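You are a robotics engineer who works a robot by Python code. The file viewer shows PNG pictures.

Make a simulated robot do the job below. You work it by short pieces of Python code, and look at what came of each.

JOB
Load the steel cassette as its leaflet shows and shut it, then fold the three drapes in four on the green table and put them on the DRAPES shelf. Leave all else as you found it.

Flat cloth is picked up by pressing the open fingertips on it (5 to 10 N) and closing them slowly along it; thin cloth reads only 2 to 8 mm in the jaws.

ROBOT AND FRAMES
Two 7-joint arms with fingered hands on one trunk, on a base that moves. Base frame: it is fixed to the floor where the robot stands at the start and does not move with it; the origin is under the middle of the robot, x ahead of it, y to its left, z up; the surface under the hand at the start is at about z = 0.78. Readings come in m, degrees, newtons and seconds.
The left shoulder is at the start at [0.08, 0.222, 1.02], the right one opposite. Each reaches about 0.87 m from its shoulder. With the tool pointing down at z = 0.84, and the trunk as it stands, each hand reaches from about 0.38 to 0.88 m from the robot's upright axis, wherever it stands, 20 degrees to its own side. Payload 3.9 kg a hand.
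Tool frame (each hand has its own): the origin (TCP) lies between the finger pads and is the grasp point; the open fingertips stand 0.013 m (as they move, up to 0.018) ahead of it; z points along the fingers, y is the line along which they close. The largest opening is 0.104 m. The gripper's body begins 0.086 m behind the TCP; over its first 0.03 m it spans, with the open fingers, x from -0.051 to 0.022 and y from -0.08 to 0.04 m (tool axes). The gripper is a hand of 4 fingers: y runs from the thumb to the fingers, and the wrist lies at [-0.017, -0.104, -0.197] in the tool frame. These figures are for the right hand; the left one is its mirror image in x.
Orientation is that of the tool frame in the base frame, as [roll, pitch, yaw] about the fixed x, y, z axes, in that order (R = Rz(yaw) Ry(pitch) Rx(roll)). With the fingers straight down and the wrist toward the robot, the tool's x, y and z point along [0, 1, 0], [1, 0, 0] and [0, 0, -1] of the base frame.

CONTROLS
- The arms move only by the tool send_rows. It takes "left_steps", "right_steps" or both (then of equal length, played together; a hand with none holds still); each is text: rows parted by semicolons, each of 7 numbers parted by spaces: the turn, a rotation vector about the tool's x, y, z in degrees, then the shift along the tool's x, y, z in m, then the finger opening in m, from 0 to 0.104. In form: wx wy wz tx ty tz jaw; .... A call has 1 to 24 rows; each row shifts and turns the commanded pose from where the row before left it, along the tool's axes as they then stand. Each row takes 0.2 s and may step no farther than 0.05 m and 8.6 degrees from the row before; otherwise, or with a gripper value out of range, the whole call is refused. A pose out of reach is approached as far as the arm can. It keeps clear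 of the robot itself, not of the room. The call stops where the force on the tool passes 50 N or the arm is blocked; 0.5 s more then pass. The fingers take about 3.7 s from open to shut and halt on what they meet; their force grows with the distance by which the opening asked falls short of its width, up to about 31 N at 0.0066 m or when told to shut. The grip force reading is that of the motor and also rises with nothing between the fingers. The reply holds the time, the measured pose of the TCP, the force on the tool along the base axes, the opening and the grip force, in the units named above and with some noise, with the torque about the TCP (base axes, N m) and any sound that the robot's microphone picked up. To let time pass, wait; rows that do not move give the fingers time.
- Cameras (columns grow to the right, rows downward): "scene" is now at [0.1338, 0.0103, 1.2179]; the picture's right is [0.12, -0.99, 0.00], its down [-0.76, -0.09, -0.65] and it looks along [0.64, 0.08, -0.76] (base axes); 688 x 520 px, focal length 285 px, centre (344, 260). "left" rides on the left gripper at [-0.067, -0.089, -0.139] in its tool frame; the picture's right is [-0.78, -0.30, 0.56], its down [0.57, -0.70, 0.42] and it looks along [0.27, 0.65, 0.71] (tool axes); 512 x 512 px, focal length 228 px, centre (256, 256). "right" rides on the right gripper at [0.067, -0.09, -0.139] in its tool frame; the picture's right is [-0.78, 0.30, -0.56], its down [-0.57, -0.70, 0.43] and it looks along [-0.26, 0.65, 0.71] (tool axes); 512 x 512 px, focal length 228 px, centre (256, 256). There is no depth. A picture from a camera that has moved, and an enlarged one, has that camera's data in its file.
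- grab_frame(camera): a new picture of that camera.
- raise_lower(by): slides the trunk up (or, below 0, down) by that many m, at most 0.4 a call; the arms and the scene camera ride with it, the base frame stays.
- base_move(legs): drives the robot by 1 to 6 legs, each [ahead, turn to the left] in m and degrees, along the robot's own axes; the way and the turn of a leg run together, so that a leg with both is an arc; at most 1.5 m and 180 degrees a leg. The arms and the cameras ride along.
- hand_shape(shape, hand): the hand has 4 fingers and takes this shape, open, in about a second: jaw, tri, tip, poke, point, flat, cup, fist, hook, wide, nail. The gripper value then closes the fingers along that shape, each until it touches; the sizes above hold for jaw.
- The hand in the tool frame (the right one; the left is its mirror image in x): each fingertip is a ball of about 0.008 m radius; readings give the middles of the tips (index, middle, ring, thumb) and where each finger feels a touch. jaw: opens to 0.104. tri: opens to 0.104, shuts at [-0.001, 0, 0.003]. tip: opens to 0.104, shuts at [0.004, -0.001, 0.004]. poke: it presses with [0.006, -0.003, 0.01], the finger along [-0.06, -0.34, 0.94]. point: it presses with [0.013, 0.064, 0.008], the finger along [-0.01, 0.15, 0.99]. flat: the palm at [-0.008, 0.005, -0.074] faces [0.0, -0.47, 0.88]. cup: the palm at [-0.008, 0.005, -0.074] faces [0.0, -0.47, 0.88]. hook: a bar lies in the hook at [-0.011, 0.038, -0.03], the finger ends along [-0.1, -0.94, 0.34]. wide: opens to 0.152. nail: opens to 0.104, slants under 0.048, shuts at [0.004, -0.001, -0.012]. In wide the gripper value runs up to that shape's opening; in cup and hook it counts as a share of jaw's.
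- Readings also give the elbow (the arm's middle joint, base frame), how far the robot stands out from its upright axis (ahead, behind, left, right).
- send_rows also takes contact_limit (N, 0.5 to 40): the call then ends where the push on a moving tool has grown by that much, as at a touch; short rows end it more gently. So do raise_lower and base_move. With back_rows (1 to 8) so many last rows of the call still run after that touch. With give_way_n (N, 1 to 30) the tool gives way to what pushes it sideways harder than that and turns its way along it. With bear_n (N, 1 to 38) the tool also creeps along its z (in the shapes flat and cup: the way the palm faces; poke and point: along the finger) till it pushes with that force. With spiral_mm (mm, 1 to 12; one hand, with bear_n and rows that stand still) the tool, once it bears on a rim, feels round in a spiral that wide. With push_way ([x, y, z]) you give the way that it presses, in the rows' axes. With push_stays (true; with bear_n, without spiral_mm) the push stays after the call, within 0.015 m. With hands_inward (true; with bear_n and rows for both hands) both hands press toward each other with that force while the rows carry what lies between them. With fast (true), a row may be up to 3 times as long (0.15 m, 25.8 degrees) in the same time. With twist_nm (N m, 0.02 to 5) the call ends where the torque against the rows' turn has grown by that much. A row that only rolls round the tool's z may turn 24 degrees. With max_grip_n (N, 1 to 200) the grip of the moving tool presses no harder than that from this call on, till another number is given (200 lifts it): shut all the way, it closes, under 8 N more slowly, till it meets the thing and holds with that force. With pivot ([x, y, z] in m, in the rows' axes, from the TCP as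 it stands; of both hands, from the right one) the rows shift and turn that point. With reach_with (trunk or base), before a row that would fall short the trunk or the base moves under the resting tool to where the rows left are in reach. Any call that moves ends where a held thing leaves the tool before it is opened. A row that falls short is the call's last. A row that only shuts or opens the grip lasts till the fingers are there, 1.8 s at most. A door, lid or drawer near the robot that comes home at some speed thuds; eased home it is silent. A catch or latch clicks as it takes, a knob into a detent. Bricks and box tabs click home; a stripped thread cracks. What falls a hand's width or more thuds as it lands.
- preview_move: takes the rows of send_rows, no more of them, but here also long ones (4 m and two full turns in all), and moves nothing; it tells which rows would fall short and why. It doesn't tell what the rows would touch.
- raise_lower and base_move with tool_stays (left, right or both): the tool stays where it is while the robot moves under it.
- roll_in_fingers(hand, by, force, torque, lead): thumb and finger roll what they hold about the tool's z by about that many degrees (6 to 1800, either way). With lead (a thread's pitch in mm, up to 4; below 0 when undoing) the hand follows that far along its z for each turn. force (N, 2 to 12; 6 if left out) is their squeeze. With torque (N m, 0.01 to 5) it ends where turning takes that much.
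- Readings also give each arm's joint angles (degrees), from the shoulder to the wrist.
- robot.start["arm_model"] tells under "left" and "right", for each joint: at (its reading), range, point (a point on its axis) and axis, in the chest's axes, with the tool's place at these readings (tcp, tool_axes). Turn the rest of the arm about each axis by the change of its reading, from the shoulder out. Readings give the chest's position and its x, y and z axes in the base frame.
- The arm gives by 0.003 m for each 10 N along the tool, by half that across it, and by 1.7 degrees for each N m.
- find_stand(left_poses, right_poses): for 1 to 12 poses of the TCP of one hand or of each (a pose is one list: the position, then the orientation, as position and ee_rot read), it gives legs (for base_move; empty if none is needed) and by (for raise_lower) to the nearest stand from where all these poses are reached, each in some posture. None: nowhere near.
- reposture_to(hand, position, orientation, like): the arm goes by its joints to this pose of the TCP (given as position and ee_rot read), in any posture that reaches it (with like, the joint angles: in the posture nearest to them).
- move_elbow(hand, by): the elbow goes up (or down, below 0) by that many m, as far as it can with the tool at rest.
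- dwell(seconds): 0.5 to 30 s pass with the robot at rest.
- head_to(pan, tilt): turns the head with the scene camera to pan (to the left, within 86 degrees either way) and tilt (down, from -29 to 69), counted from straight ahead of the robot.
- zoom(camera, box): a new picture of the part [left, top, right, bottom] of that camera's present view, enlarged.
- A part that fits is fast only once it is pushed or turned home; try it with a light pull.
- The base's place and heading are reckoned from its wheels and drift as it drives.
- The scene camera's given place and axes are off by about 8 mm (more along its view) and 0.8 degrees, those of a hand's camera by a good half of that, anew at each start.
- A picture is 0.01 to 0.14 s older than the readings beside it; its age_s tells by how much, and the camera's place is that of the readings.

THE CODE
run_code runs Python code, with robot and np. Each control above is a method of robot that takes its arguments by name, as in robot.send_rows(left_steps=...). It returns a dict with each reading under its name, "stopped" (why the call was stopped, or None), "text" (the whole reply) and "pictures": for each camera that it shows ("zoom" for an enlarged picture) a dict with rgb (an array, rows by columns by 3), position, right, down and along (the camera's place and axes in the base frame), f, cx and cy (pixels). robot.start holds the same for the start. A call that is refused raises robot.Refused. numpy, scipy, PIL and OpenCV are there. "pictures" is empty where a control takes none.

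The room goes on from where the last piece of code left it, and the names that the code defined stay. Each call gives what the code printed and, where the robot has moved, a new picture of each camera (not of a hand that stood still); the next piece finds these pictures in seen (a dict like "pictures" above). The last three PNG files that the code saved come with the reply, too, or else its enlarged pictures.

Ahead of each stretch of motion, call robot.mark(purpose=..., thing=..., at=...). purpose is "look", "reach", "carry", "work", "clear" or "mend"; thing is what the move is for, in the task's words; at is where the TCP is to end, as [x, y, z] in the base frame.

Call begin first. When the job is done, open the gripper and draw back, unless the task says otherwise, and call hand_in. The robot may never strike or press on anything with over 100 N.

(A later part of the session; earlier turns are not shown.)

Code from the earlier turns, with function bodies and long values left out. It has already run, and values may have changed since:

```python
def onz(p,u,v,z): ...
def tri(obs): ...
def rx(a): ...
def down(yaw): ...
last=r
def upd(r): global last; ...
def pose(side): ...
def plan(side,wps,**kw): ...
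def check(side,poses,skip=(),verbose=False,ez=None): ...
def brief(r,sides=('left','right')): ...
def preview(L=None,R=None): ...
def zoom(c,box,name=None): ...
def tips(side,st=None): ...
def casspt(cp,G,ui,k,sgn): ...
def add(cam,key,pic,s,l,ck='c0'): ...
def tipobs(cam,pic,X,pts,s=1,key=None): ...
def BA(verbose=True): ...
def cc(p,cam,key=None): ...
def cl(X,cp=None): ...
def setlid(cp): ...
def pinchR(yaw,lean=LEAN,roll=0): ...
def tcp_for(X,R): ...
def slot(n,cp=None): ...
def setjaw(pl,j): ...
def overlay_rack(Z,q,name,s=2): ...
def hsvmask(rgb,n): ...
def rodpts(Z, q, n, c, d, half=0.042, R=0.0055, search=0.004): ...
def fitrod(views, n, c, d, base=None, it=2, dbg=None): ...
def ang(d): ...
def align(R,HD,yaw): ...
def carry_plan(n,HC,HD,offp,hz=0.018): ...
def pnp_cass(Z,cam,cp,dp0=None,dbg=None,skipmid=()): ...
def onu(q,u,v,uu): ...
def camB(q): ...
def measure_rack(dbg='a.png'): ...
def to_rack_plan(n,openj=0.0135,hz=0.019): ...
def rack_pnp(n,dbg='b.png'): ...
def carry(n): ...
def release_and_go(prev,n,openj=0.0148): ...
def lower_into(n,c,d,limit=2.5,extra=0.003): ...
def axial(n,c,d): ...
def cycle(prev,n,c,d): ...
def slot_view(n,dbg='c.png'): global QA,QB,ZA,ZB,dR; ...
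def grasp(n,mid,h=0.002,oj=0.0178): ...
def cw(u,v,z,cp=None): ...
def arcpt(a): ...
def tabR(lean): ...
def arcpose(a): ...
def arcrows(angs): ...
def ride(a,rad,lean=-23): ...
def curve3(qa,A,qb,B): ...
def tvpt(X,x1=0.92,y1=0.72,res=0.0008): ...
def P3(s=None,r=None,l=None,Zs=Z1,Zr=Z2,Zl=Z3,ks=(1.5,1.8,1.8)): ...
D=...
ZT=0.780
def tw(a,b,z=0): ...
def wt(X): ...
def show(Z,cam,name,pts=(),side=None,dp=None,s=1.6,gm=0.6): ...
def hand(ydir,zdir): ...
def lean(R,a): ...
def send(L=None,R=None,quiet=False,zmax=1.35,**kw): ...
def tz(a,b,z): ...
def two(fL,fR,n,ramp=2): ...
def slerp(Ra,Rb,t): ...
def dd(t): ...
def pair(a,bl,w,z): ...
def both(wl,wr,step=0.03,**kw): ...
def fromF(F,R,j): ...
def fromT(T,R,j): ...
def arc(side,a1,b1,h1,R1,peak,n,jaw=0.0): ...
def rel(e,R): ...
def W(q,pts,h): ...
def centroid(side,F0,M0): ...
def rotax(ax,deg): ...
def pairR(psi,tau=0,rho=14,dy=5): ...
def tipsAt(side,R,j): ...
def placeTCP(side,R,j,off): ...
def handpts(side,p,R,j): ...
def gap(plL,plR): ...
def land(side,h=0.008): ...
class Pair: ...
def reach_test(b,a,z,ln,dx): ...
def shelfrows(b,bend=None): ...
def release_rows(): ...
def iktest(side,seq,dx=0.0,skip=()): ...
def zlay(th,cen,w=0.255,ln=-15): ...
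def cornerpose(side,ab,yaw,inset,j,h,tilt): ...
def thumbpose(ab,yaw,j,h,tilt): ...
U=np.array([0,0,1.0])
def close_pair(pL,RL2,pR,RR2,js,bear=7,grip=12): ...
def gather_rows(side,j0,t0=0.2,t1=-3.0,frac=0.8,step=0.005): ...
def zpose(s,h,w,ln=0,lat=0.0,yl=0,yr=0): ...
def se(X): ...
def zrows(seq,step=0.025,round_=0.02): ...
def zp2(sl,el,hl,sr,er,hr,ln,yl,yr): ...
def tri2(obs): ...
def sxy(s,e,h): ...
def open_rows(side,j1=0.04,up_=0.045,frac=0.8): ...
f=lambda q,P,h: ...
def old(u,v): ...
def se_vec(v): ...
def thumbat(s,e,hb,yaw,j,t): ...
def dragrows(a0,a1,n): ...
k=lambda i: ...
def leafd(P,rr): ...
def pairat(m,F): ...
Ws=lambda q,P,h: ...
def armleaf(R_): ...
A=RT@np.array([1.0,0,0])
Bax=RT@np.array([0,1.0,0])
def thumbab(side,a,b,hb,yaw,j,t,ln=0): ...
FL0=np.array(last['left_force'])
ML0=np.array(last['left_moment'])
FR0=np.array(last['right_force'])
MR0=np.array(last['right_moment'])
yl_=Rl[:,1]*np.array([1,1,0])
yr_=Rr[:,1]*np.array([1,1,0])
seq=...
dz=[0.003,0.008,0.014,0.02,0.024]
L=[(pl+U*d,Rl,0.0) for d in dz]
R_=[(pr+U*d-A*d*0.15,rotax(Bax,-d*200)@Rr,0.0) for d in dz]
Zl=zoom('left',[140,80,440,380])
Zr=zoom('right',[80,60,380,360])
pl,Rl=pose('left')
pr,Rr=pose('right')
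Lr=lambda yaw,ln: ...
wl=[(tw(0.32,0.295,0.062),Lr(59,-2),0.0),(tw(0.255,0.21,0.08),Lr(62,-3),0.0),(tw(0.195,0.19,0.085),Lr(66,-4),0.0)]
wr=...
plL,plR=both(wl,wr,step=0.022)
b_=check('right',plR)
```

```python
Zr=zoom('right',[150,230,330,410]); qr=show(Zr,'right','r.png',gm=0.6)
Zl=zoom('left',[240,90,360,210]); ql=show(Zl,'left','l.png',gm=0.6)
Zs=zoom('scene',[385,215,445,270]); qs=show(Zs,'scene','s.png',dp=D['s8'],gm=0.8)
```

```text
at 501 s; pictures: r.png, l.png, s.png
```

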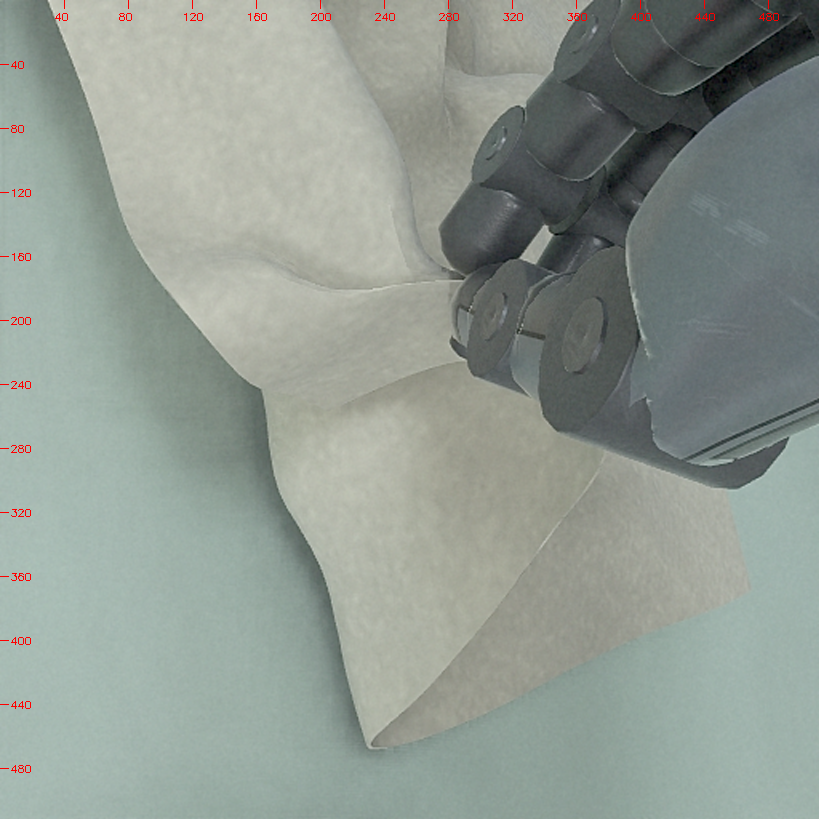

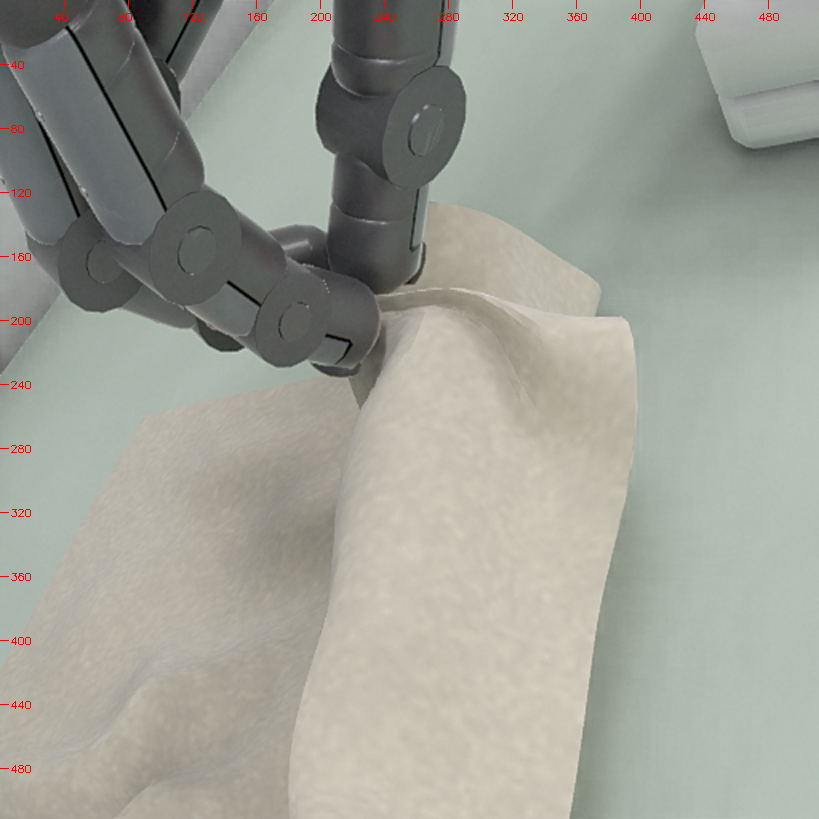

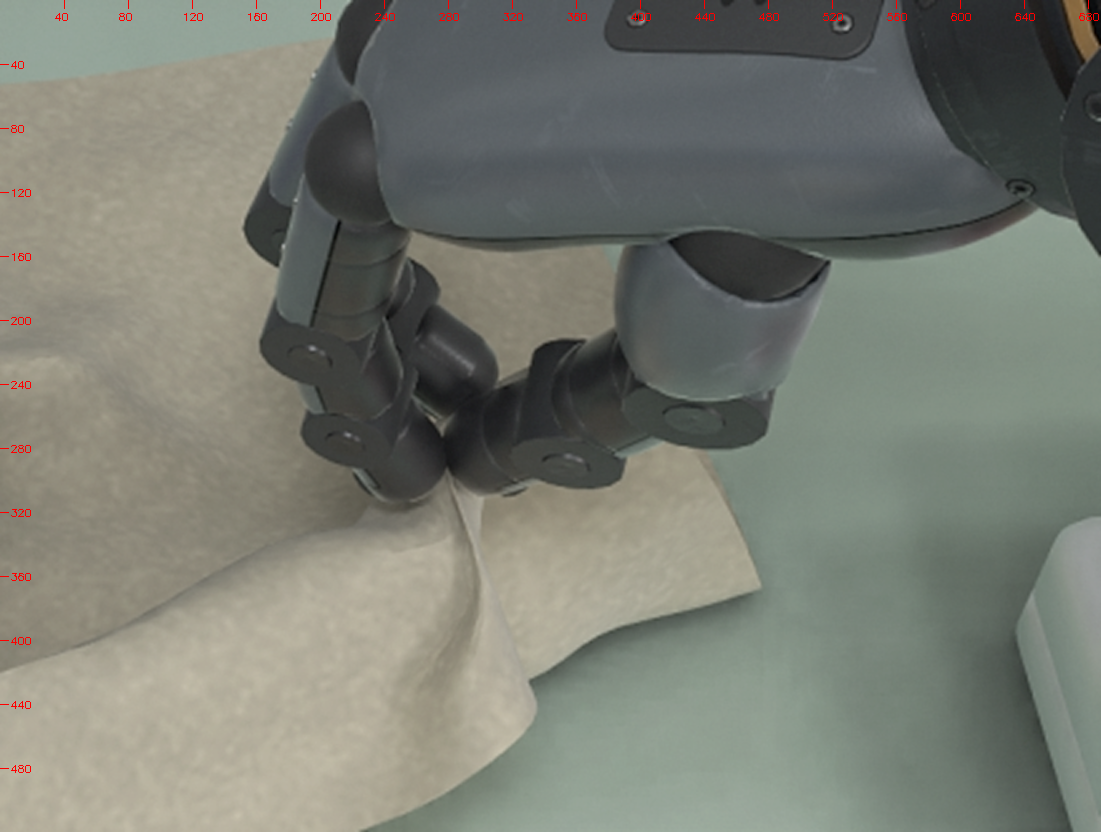

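```python
X1,e1=tri([(qr,162,242),(ql,392,199),(qs,336,440)]); X2,e2=tri([(qr,232,466),(ql,375,180),(qs,476,367)]); X3=onz(qr,468,370,ZT+0.002)
pr=pose('right')[0]
print(wt(X1),e1,np.linalg.norm(X1-pr)); print(wt(X2),e2,np.linalg.norm(X2-pr)); print(wt(X3),np.linalg.norm(X2-X1),np.linalg.norm(X3-X2),wt(pr))
```

```text
[0.2819 0.3995 0.0441] [0.0045, 0.0038, 0.0015] 0.05077788201693138
[0.3429 0.4566 0.0007] [0.0029, 0.0016, 0.0026] 0.11318422399437016
[0.4937 0.4245 0.002 ] 0.09415793527317153 0.15418756011959178 [0.3112 0.386  0.0833]
at 501 s; pictures: none, as the robot has not moved
```

```python
robot.mark(purpose='work',thing='beige drape',at=[float(x) for x in zpose(-0.085,0.315,0.232,-10,yl=-25,yr=-12)[1][0]])
r=upd(robot.base_move(legs=[[-0.09,0]])); brief(r)
print(se(pose('left')[0]),se(pose('right')[0]))
plL,plR=zrows([(-0.06,0.16,0.232,-8,dict(yl=-18,yr=-12)),(-0.085,0.315,0.234,-10,dict(yl=-20,yr=-12))],step=0.025)
print(len(plL),np.round([np.linalg.norm(a[0]-b[0]) for a,b in zip(plL,plR)],3)); a_=check('left',plL); b_=check('right',plR); preview(L=plL,R=plR)
```

```text
t=503.8 stop=stopped in leg 1: the held thing left the tool; the commanded pose is now the measured one
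 left p=[0.361, 0.4253, 0.8649] rot=[176.6, -1.7, 65.8] F=[-0.9, 0.5, -0.4] M=[-0.08, -0.16, 0.01] open=0.0 grip=13.8 q=[22.5, 40.9, -55.4, 122.9, 12.7, -67.7, 44.9] elbow=[0.054, 0.7599, 1.008]
 right p=[0.4873, 0.2344, 0.8642] rot=[175.8, 9.0, 157.0] F=[0.2, 0.1, 0.0] M=[-0.03, 0.03, 0.0] open=0.0065 grip=14.3 q=[45.4, 64.2, -61.4, 103.6, 78.6, -35.8, -23.2] elbow=[0.153, -0.0689, 1.1431]
  | stopped in leg 1: the held thing left the tool; the commanded pose is now the measured one
[-0.041 -0.099  0.085] [-0.051  0.13   0.084]
12 [0.229 0.23  0.231 0.231 0.232 0.233 0.233 0.233 0.233 0.234 0.234 0.234]
end q [  44.   37.  -40.  144.   35. -106.   44.] {'table': (0.108, 'hand', 0), 'shelf': (0.259, 'hand', 5), 'shelf2': (0.331, 'hand', 0), 'wall': (0.454, 'hand', 0), 'cass': (0.305, 'hand', 0), 'model': (0.164, 'fore', 0), 'leaflet': (0.393, 'hand', 7), 'leaflet2': (0.406, 'hand', 1)}
end q [ 55.  83. -43. 117. 107. -53. -23.] {'table': (0.109, 'hand', 0), 'shelf': (0.138, 'hand', 6), 'shelf2': (0.406, 'hand', 4), 'wall': (0.345, 'hand', 0), 'cass': (0.135, 'hand', 0), 'model': (0.369, 'hand', 0), 'leaflet': (0.193, 'hand', 6), 'leaflet2': (0.485, 'hand', 5)}
every row is in reach
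left fingertips at the last pose, as now bent (base frame): [[0.316, 0.405, 1.09], [0.322, 0.422, 1.094], [0.314, 0.437, 1.16], [0.311, 0.416, 1.094]]
right fingertips at the last pose, as now bent (base frame): [[0.449, 0.237, 1.092], [0.465, 0.228, 1.095], [0.47, 0.204, 1.16], [0.451, 0.222, 1.094]]
at 504 s; pictures: scene, right, left
```

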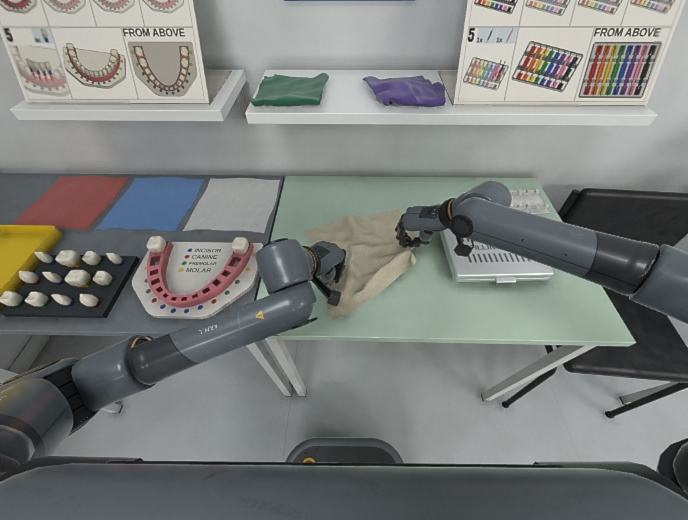

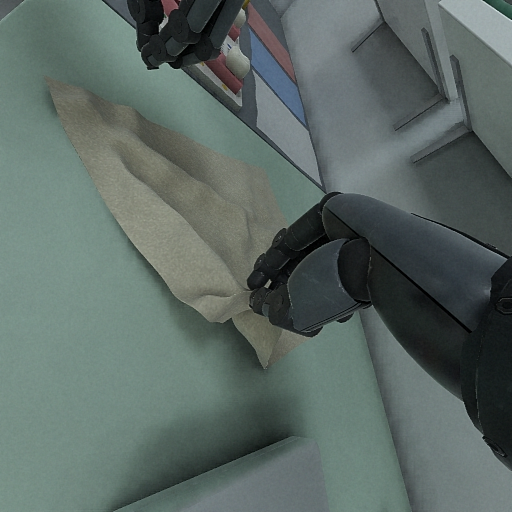

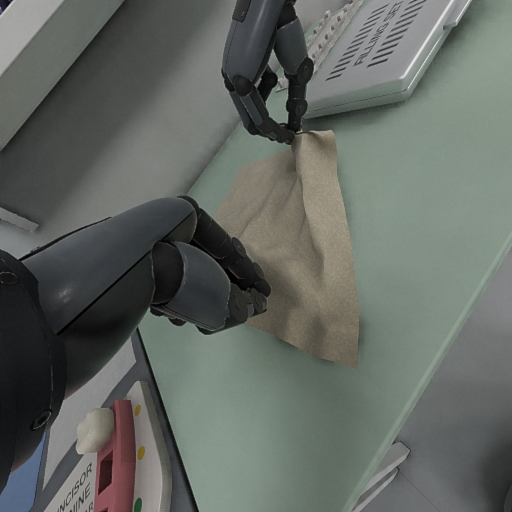

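```python
Zl=zoom('left',[230,220,400,390]); ql=show(Zl,'left','l.png',gm=0.6,side='left')
Zr=zoom('right',[30,50,200,220]); qr=show(Zr,'right','r.png',gm=0.6)
Zs=zoom('scene',[280,195,450,325]); qs=show(Zs,'scene','s.png',dp=D['s8'],gm=0.8)
```

```text
at 504 s; pictures: l.png, r.png, s.png
```

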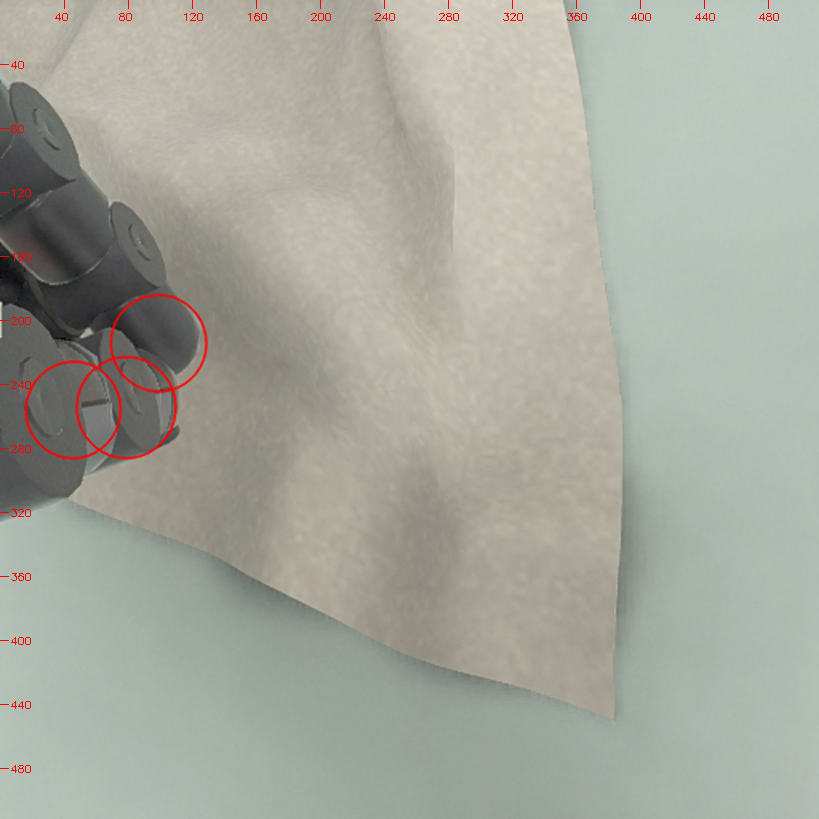

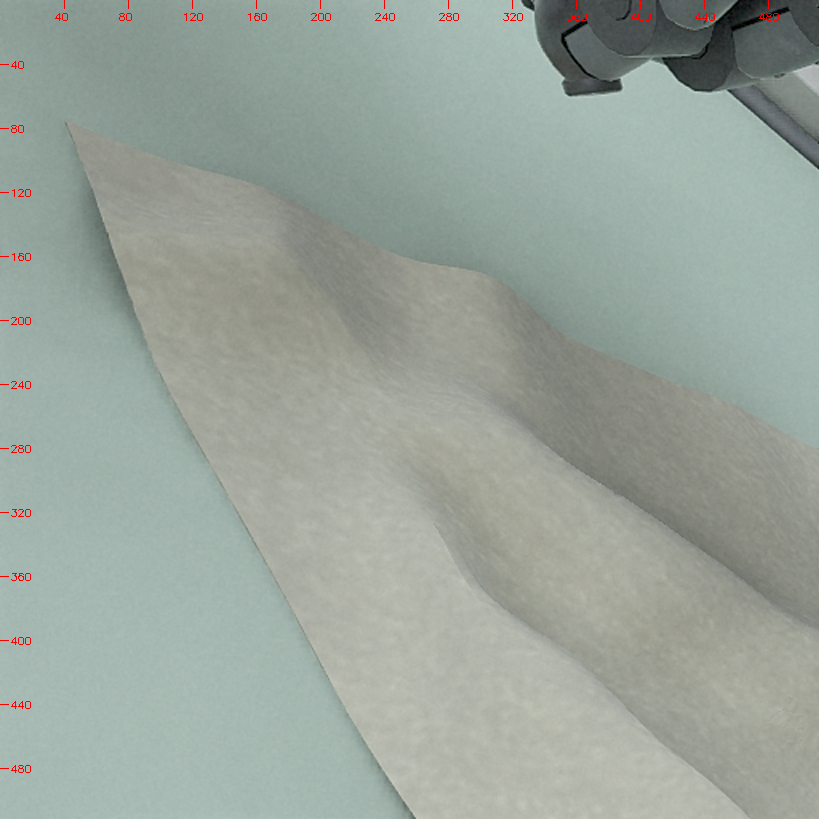

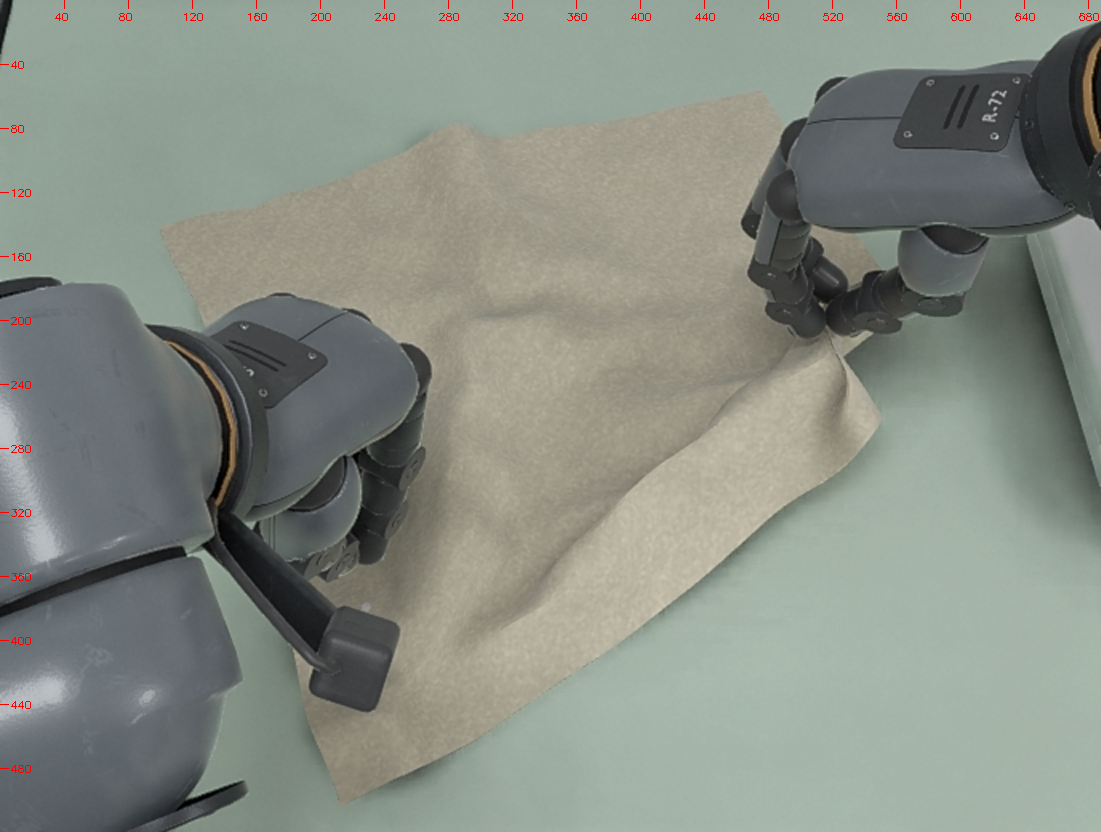

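```python
X,e=tri([(ql,384,449),(qr,41,76),(qs,213,501)]); print('NL',wt(X),e,W(ql,[(384,449)],0.002))
print('hem',W(ql,[(388,270),(372,130),(352,0)],0.003),'side',W(ql,[(262,412),(155,358),(42,312)],0.004))
print('far',W(qs,[(100,143),(477,57)],0.002), wt(pose('right')[0]))
print('cass',W(qs,[(641,145)],0.03))
```

```text
NL [0.0393 0.1914 0.0021] [0.0029, 0.0017, 0.0024] [[0.04, 0.188]]
hem [[0.063, 0.232], [0.092, 0.271], [0.127, 0.315]] side [[0.072, 0.175], [0.113, 0.165], [0.168, 0.148]]
far [[0.333, 0.095], [0.431, 0.39]] [0.2184 0.3866 0.0842]
cass [[0.31, 0.492]]
at 504 s; pictures: none, as the robot has not moved
```

```python
TL0=np.array([0.040,0.189])+0.023*np.array([0.94,0.342])
w1=thumbab('left',*TL0,0.05,73,0.046,0.0); w2=thumbab('left',*TL0,0.017,73,0.046,0.0)
L=plan('left',[w1,w2],step=0.012,rstep=4,round_=0.015)
L=[(p,R,min(0.046,0.008*(i+1))) for i,(p,R,j) in enumerate(L)]
print(len(L)); check('left',L)
robot.mark(purpose='mend',thing='beige drape',at=[float(x) for x in w2[0]])
r=send(L=L)
FL0=np.array(last['left_force']); ML0=np.array(last['left_moment'])
Zl=zoom('left',[190,190,400,400]); ql=show(Zl,'left','l.png',gm=0.6,side='left',pts=land('left',0.002))
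print(W(ql,[(300,450)],0.002))
```

```text
8
end q [ 20.  34. -60. 113.   5. -67.  53.] {'table': (0.034, 'hand', 7), 'shelf': (0.265, 'hand', 0), 'shelf2': (0.334, 'hand', 0), 'wall': (0.452, 'hand', 0), 'cass': (0.274, 'hand', 7), 'model': (0.139, 'fore', 7), 'leaflet': (0.408, 'hand', 0), 'leaflet2': (0.41, 'hand', 0)}
t=505.9 stop=None
 left p=[0.3508, 0.4062, 0.7998] rot=[-179.9, -0.1, 72.8] F=[-0.8, 0.5, -0.5] M=[-0.07, -0.16, 0.02] open=0.0455 grip=0.1 q=[19.6, 33.5, -59.7, 113.2, 4.8, -67.4, 52.1] elbow=[0.043, 0.728, 0.9818]
  | left joints allow a turn about the tool's z of: [230.0, -80.0]
[[0.028, 0.199]]
at 506 s; pictures: scene, left, l.png
```

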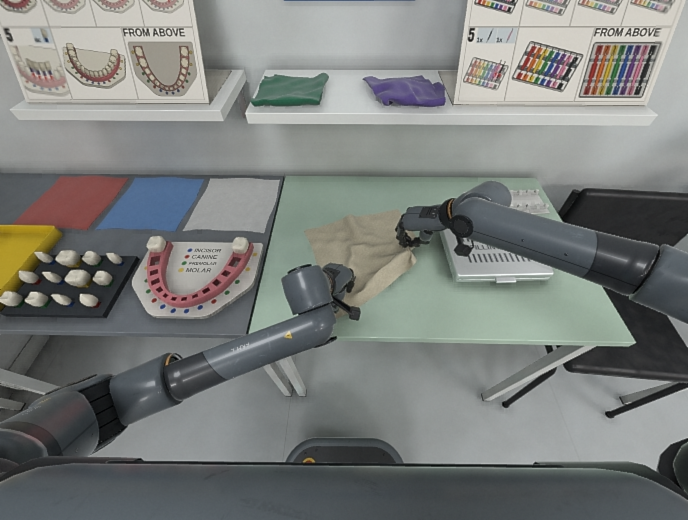

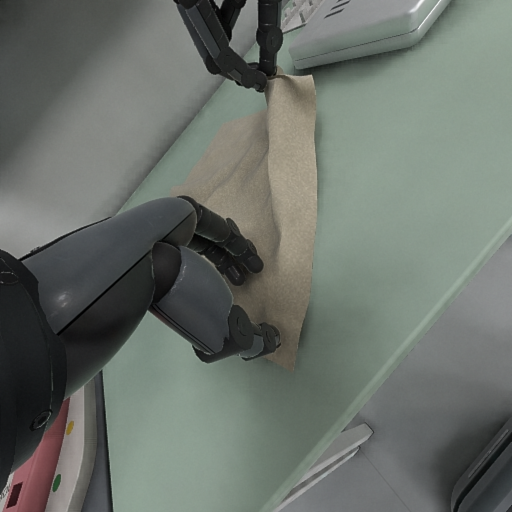

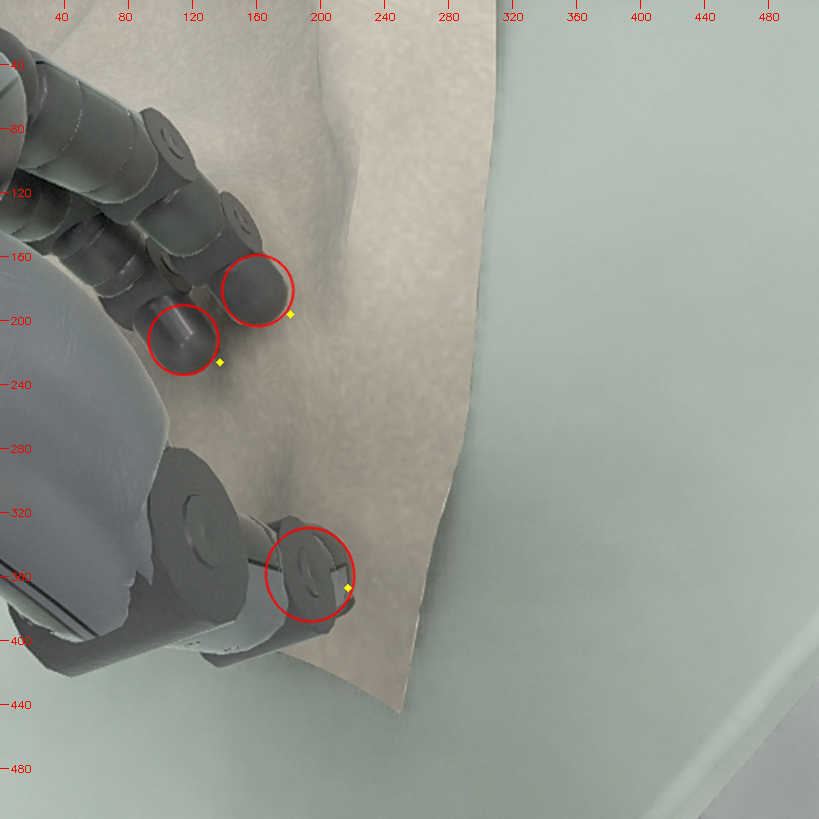

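```python
p,R=pose('left')
r=send(L=[(p-U*0.003,R@rx(-0.2),0.046)]*5,bear_n=9,quiet=True)
print(centroid('left',FL0,ML0))
GL=gather_rows('left',0.046,t0=-0.3,t1=-3.2)
r=send(L=GL[:4],bear_n=9,max_grip_n=14)
print(centroid('left',FL0,ML0))
Zl=zoom('left',[190,190,400,400]); ql=show(Zl,'left','l.png',gm=0.6)
Zr=zoom('right',[30,50,200,220]); qr=show(Zr,'right','r.png',gm=0.6)
```

```text
(array([ 0.0038, -0.0119]), array([0.2, 0.5, 9.8]))
t=508.4 stop=None
 left p=[0.3598, 0.4028, 0.7895] rot=[178.0, -0.1, 72.9] F=[0.1, 0.5, 6.2] M=[-0.11, -0.24, 0.03] open=0.0185 grip=3.6 q=[19.1, 32.4, -60.1, 110.2, 1.9, -63.7, 52.9] elbow=[0.0409, 0.723, 0.9779]
  | left_touch: [-, -, -, [-0.0052, -0.0096, 0.0112]]
  | left joints allow a turn about the tool's z of: [230.0, -80.0]
(array([-0.0022,  0.0132]), array([0.9, 0. , 6.7]))
at 509 s; pictures: scene, left, l.png, r.png
```

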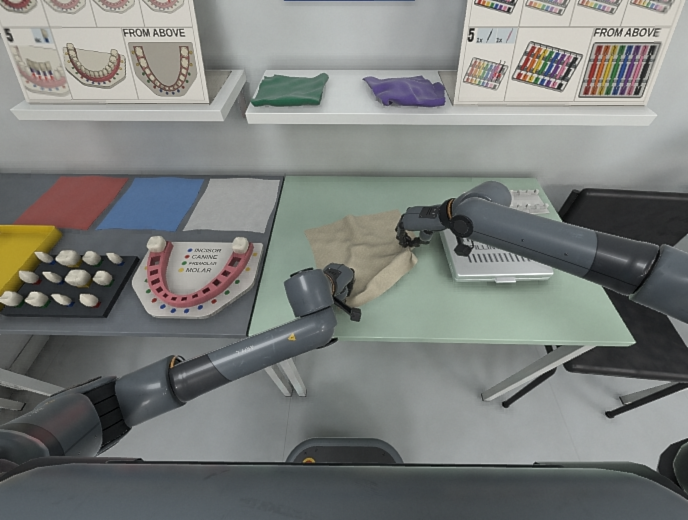

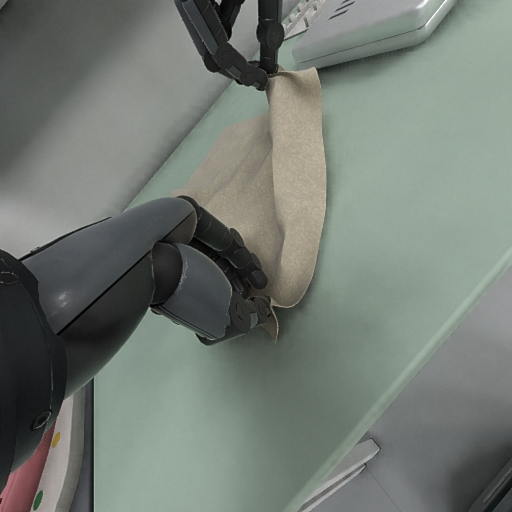

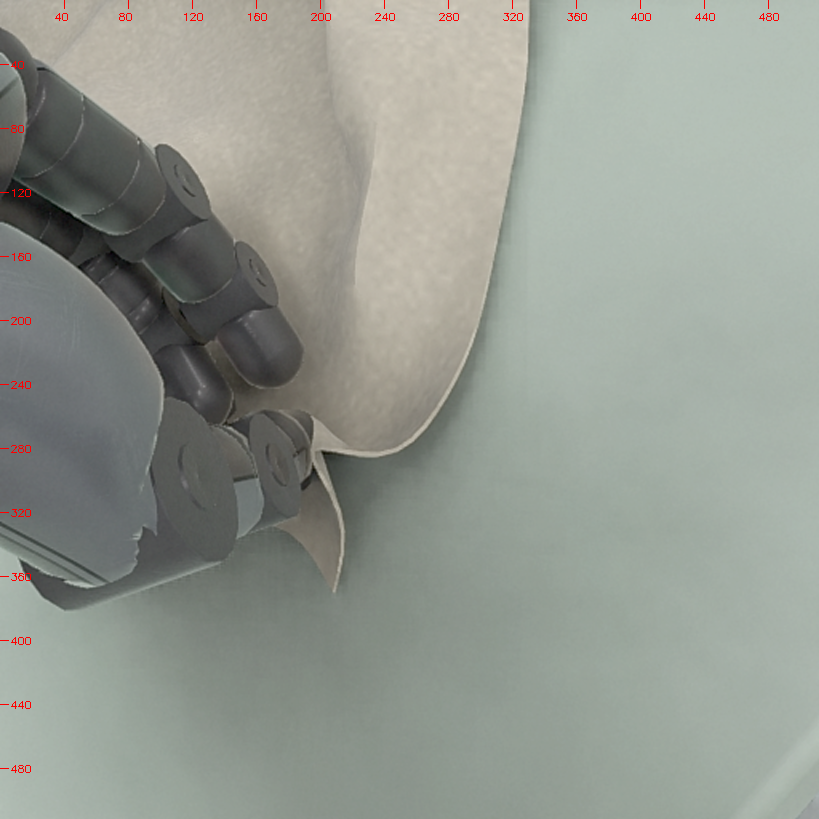

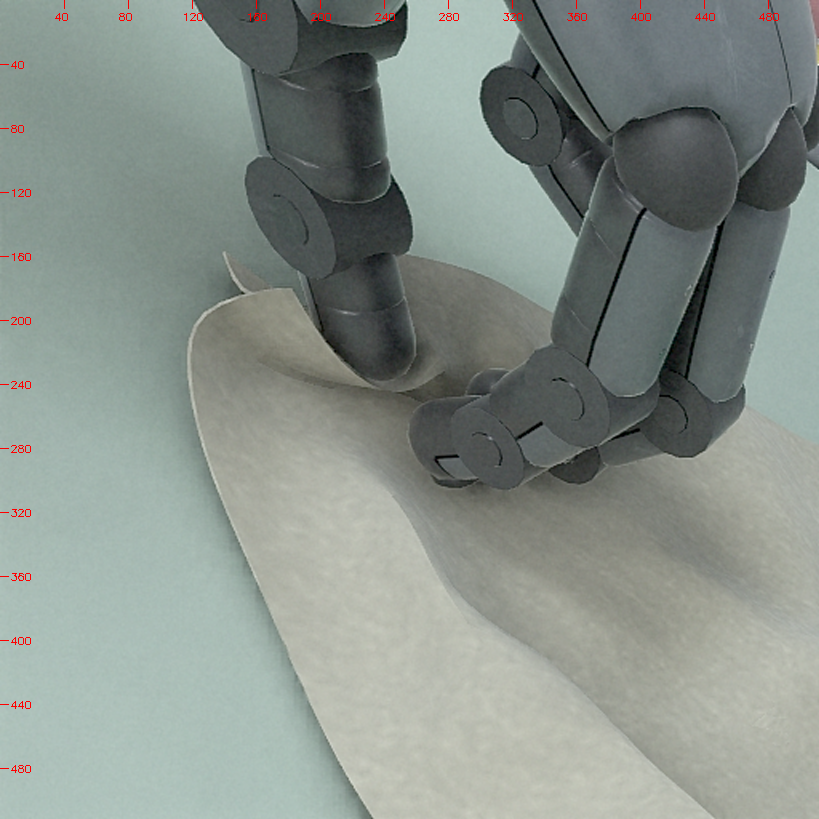

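```python
p,R=pose('left'); yv=R[:,1]*np.array([1,1,0]); Rb=down(72.9)
L=[(p-yv*0.4*(j-0.024),Rb@rx(t),j) for j,t in ((0.024,-3.2),(0.029,-3.0),(0.034,-2.4),(0.039,-1.8),(0.043,-1.3),(0.046,-0.9),(0.046,-0.3),(0.046,-0.1))]
r=send(L=L,bear_n=8,max_grip_n=14)
print(centroid('left',FL0,ML0),[wt(t).round(3).tolist() for t in tips('left')])
Zl=zoom('left',[190,190,400,400]); ql=show(Zl,'left','l.png',gm=0.6)
Zr=zoom('right',[30,50,200,220]); qr=show(Zr,'right','r.png',gm=0.6)
```

```text
t=511.0 stop=None
 left p=[0.3505, 0.4062, 0.7906] rot=[-179.9, 0.0, 73.0] F=[-1.1, 0.0, 5.4] M=[-0.1, -0.16, 0.01] open=0.0346 grip=8.6 q=[19.0, 32.9, -59.8, 111.7, 4.1, -66.1, 52.2] elbow=[0.0401, 0.7261, 0.979]
  | left_touch: [-, -, -, [-0.0049, -0.025, 0.0124]]
  | left joints allow a turn about the tool's z of: [230.0, -80.0]
(array([-0.0049,  0.0015]), array([-0.3, -0.5,  5.9])) [[0.106, 0.222, 0.007], [0.113, 0.204, 0.009], [0.095, 0.177, 0.068], [0.071, 0.2, 0.009]]
at 512 s; pictures: scene, left, l.png, r.png
```

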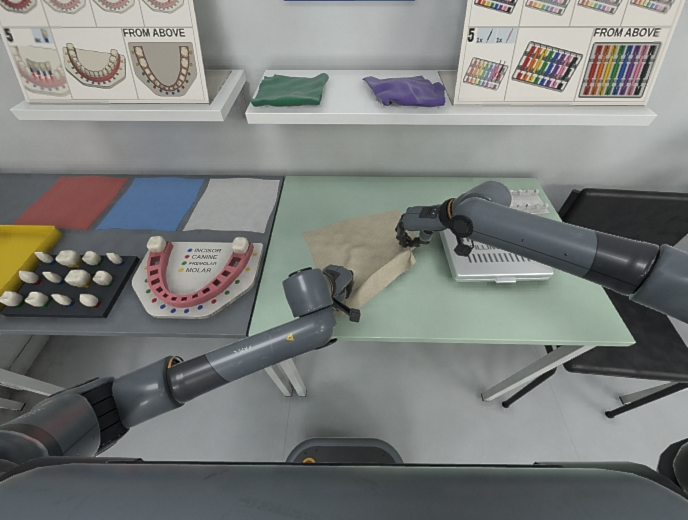

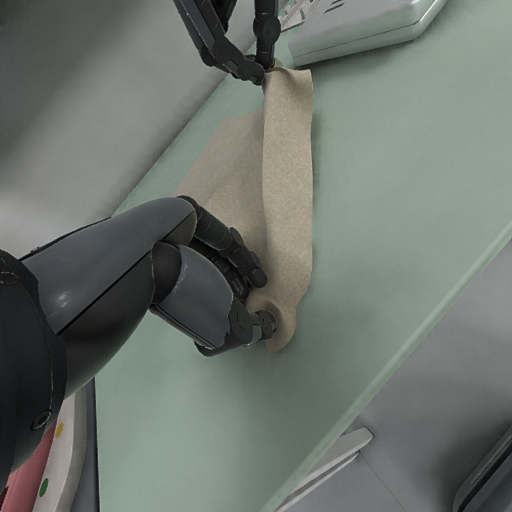

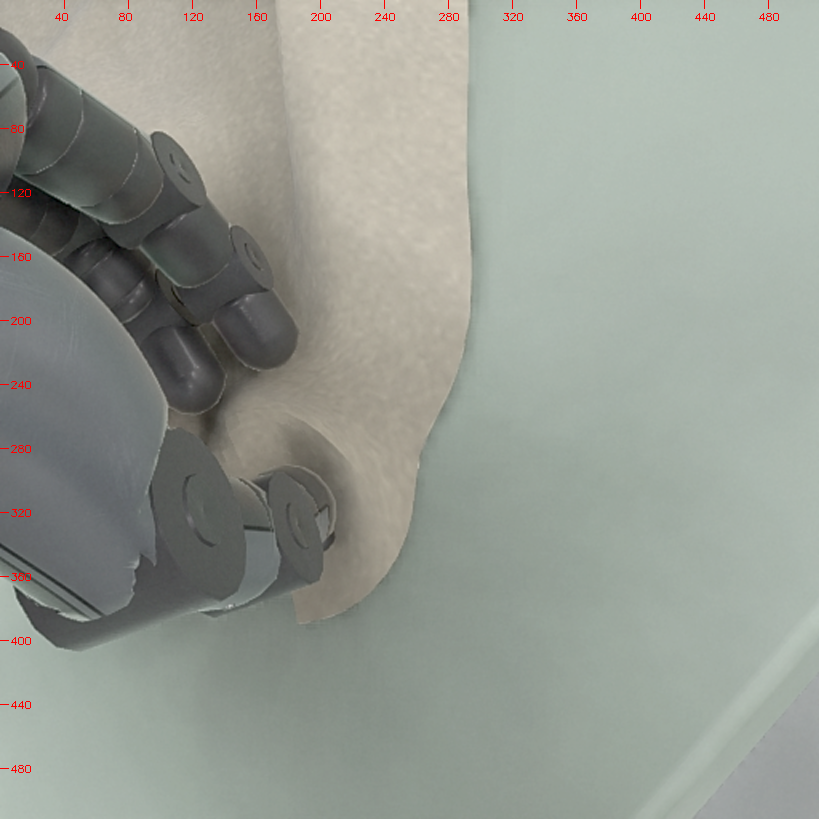

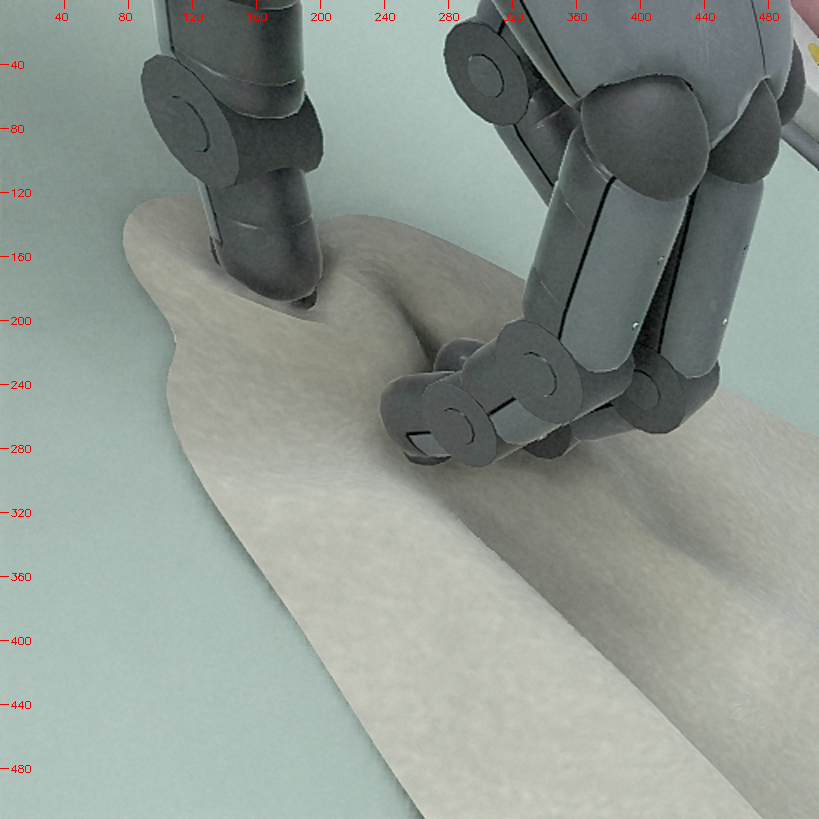

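```python
p,R=pose('left'); yv=R[:,1]*np.array([1,1,0]); Rb=down(72.9)
L=[(p-yv*d,Rb@rx(t),j) for j,t,d in ((0.03,-0.5,0.0),(0.025,-1.0,0.001),(0.02,-1.6,0.003),(0.015,-2.2,0.005))]
r=send(L=L,bear_n=8,max_grip_n=14)
print(centroid('left',FL0,ML0),[wt(t).round(3).tolist() for t in tips('left')])
Zl=zoom('left',[190,190,400,400]); ql=show(Zl,'left','l.png',gm=0.6)
Zr=zoom('right',[30,50,200,220]); qr=show(Zr,'right','r.png',gm=0.6)
```

```text
t=513.2 stop=None
 left p=[0.3467, 0.4071, 0.7888] rot=[178.0, 0.3, 72.7] F=[-1.1, 0.4, 3.1] M=[-0.06, -0.2, 0.01] open=0.0164 grip=11.3 q=[17.0, 33.8, -60.1, 112.7, 0.8, -63.6, 53.2] elbow=[0.0301, 0.73, 0.977]
  | left joints allow a turn about the tool's z of: [240.0, -80.0]
(array([0.006 , 0.0098]), array([-0.3, -0.1,  3.6])) [[0.093, 0.217, 0.007], [0.1, 0.2, 0.008], [0.089, 0.176, 0.065], [0.082, 0.207, 0.01]]
at 513 s; pictures: scene, left, l.png, r.png
```

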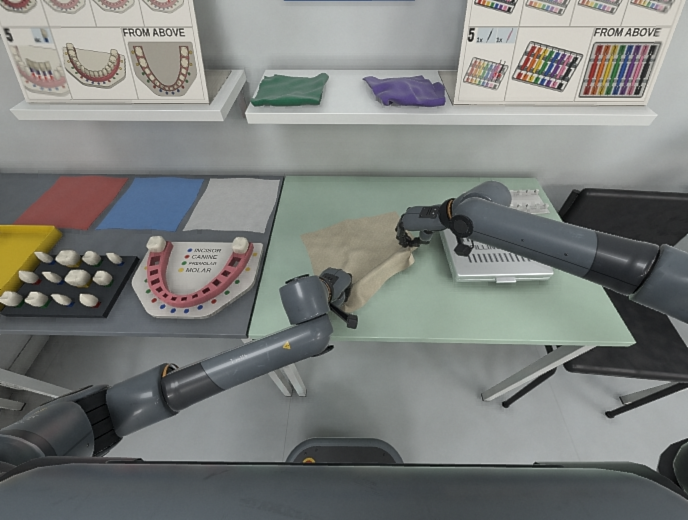

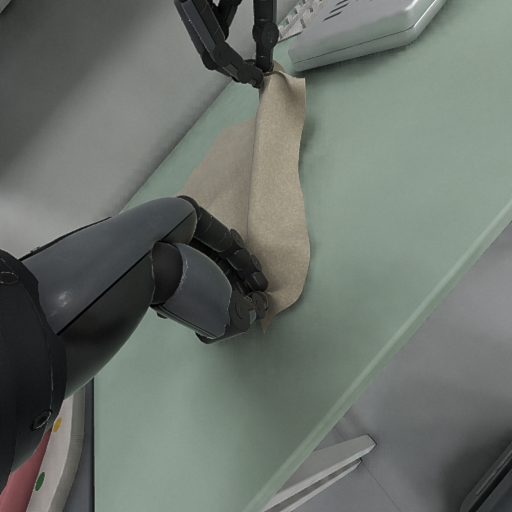

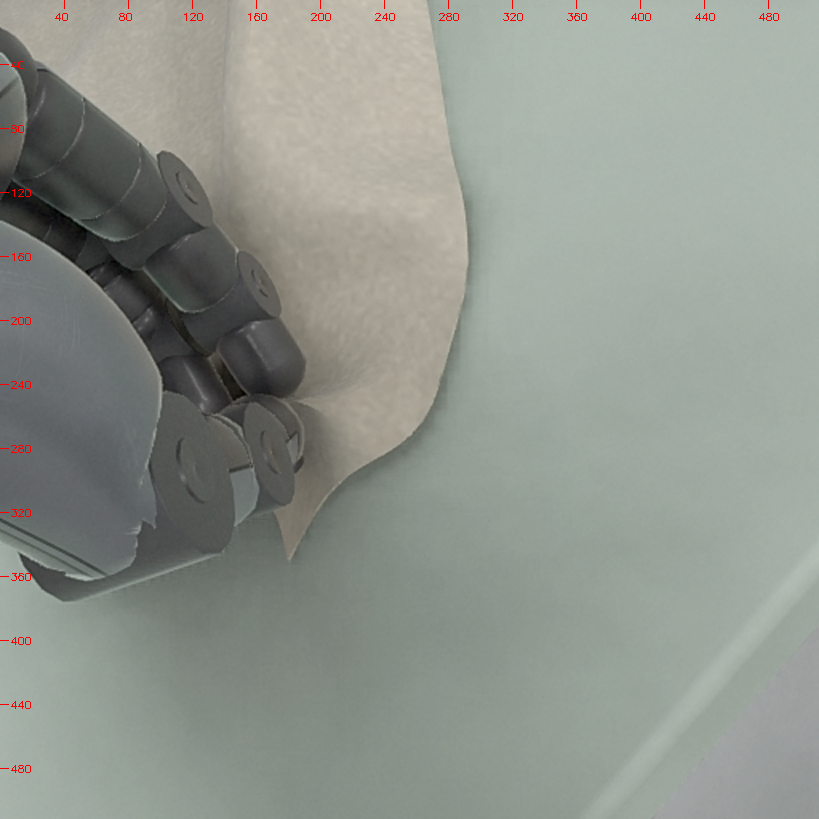

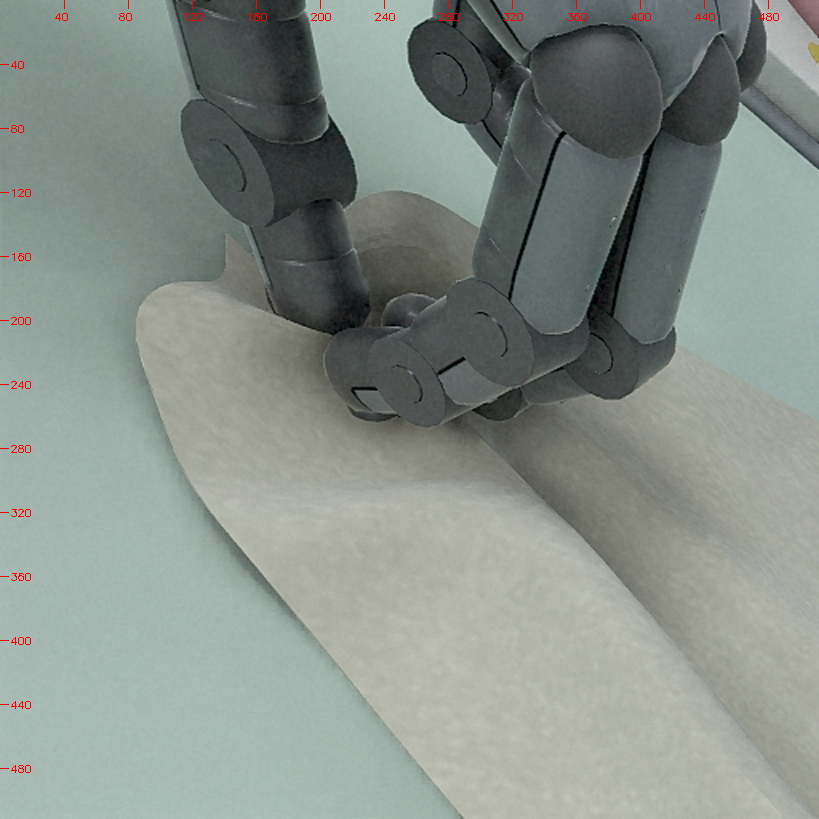

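```python
p,R=pose('left')
r=send(L=[(p,R,0.0)]*4,bear_n=7,max_grip_n=14)
p,R=pose('left')
r=send(L=[(p+U*d,R,0.0) for d in (0.003,0.008,0.014,0.02,0.026)],max_grip_n=14)
print(last['left_fingertips'],last['right_fingertips'])
Zl=zoom('left',[210,230,330,350]); ql=show(Zl,'left','l.png',gm=0.5)
Zr=zoom('right',[50,50,170,170]); qr=show(Zr,'right','r.png',gm=0.5)
```

```text
t=515.1 stop=None
 left p=[0.3466, 0.4069, 0.7904] rot=[177.6, 0.3, 72.7] F=[-0.3, 0.7, 6.7] M=[-0.11, -0.24, 0.01] open=0.0058 grip=14.6 q=[16.8, 33.8, -60.1, 112.8, 0.4, -63.4, 53.3] elbow=[0.0289, 0.7301, 0.9768]
  | left_mean force: [-0.54, 0.7, 7.61]
  | right_mean force: [0.18, 0.28, -0.05]
  | left joints allow a turn about the tool's z of: [240.0, -80.0]
t=516.4 stop=stopped in row 5 (left hand): the held thing left the tool; the commanded pose is now the measured one
 left p=[0.3457, 0.4079, 0.8109] rot=[177.8, 0.2, 73.0] F=[-0.9, 0.4, -0.7] M=[-0.07, -0.18, -0.01] open=0.0 grip=0.0 q=[17.4, 34.3, -59.0, 116.0, 2.0, -66.9, 52.5] elbow=[0.0321, 0.732, 0.9799]
  | left joints allow a turn about the tool's z of: [240.0, -80.0]
  | stopped in row 5 (left hand): the held thing left the tool; the commanded pose is now the measured one
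[[-0.0071, 0.008, 0.0051], [0.0109, 0.0027, 0.0024], [0.0303, -0.0073, -0.0576], [-0.0007, -0.0033, 0.0018]] [[0.0087, 0.0094, 0.0027], [-0.0115, 0.0073, 0.0028], [-0.0306, -0.0041, -0.0637], [-0.0001, -0.0042, 0.0001]]
at 517 s; pictures: scene, left, l.png, r.png
```

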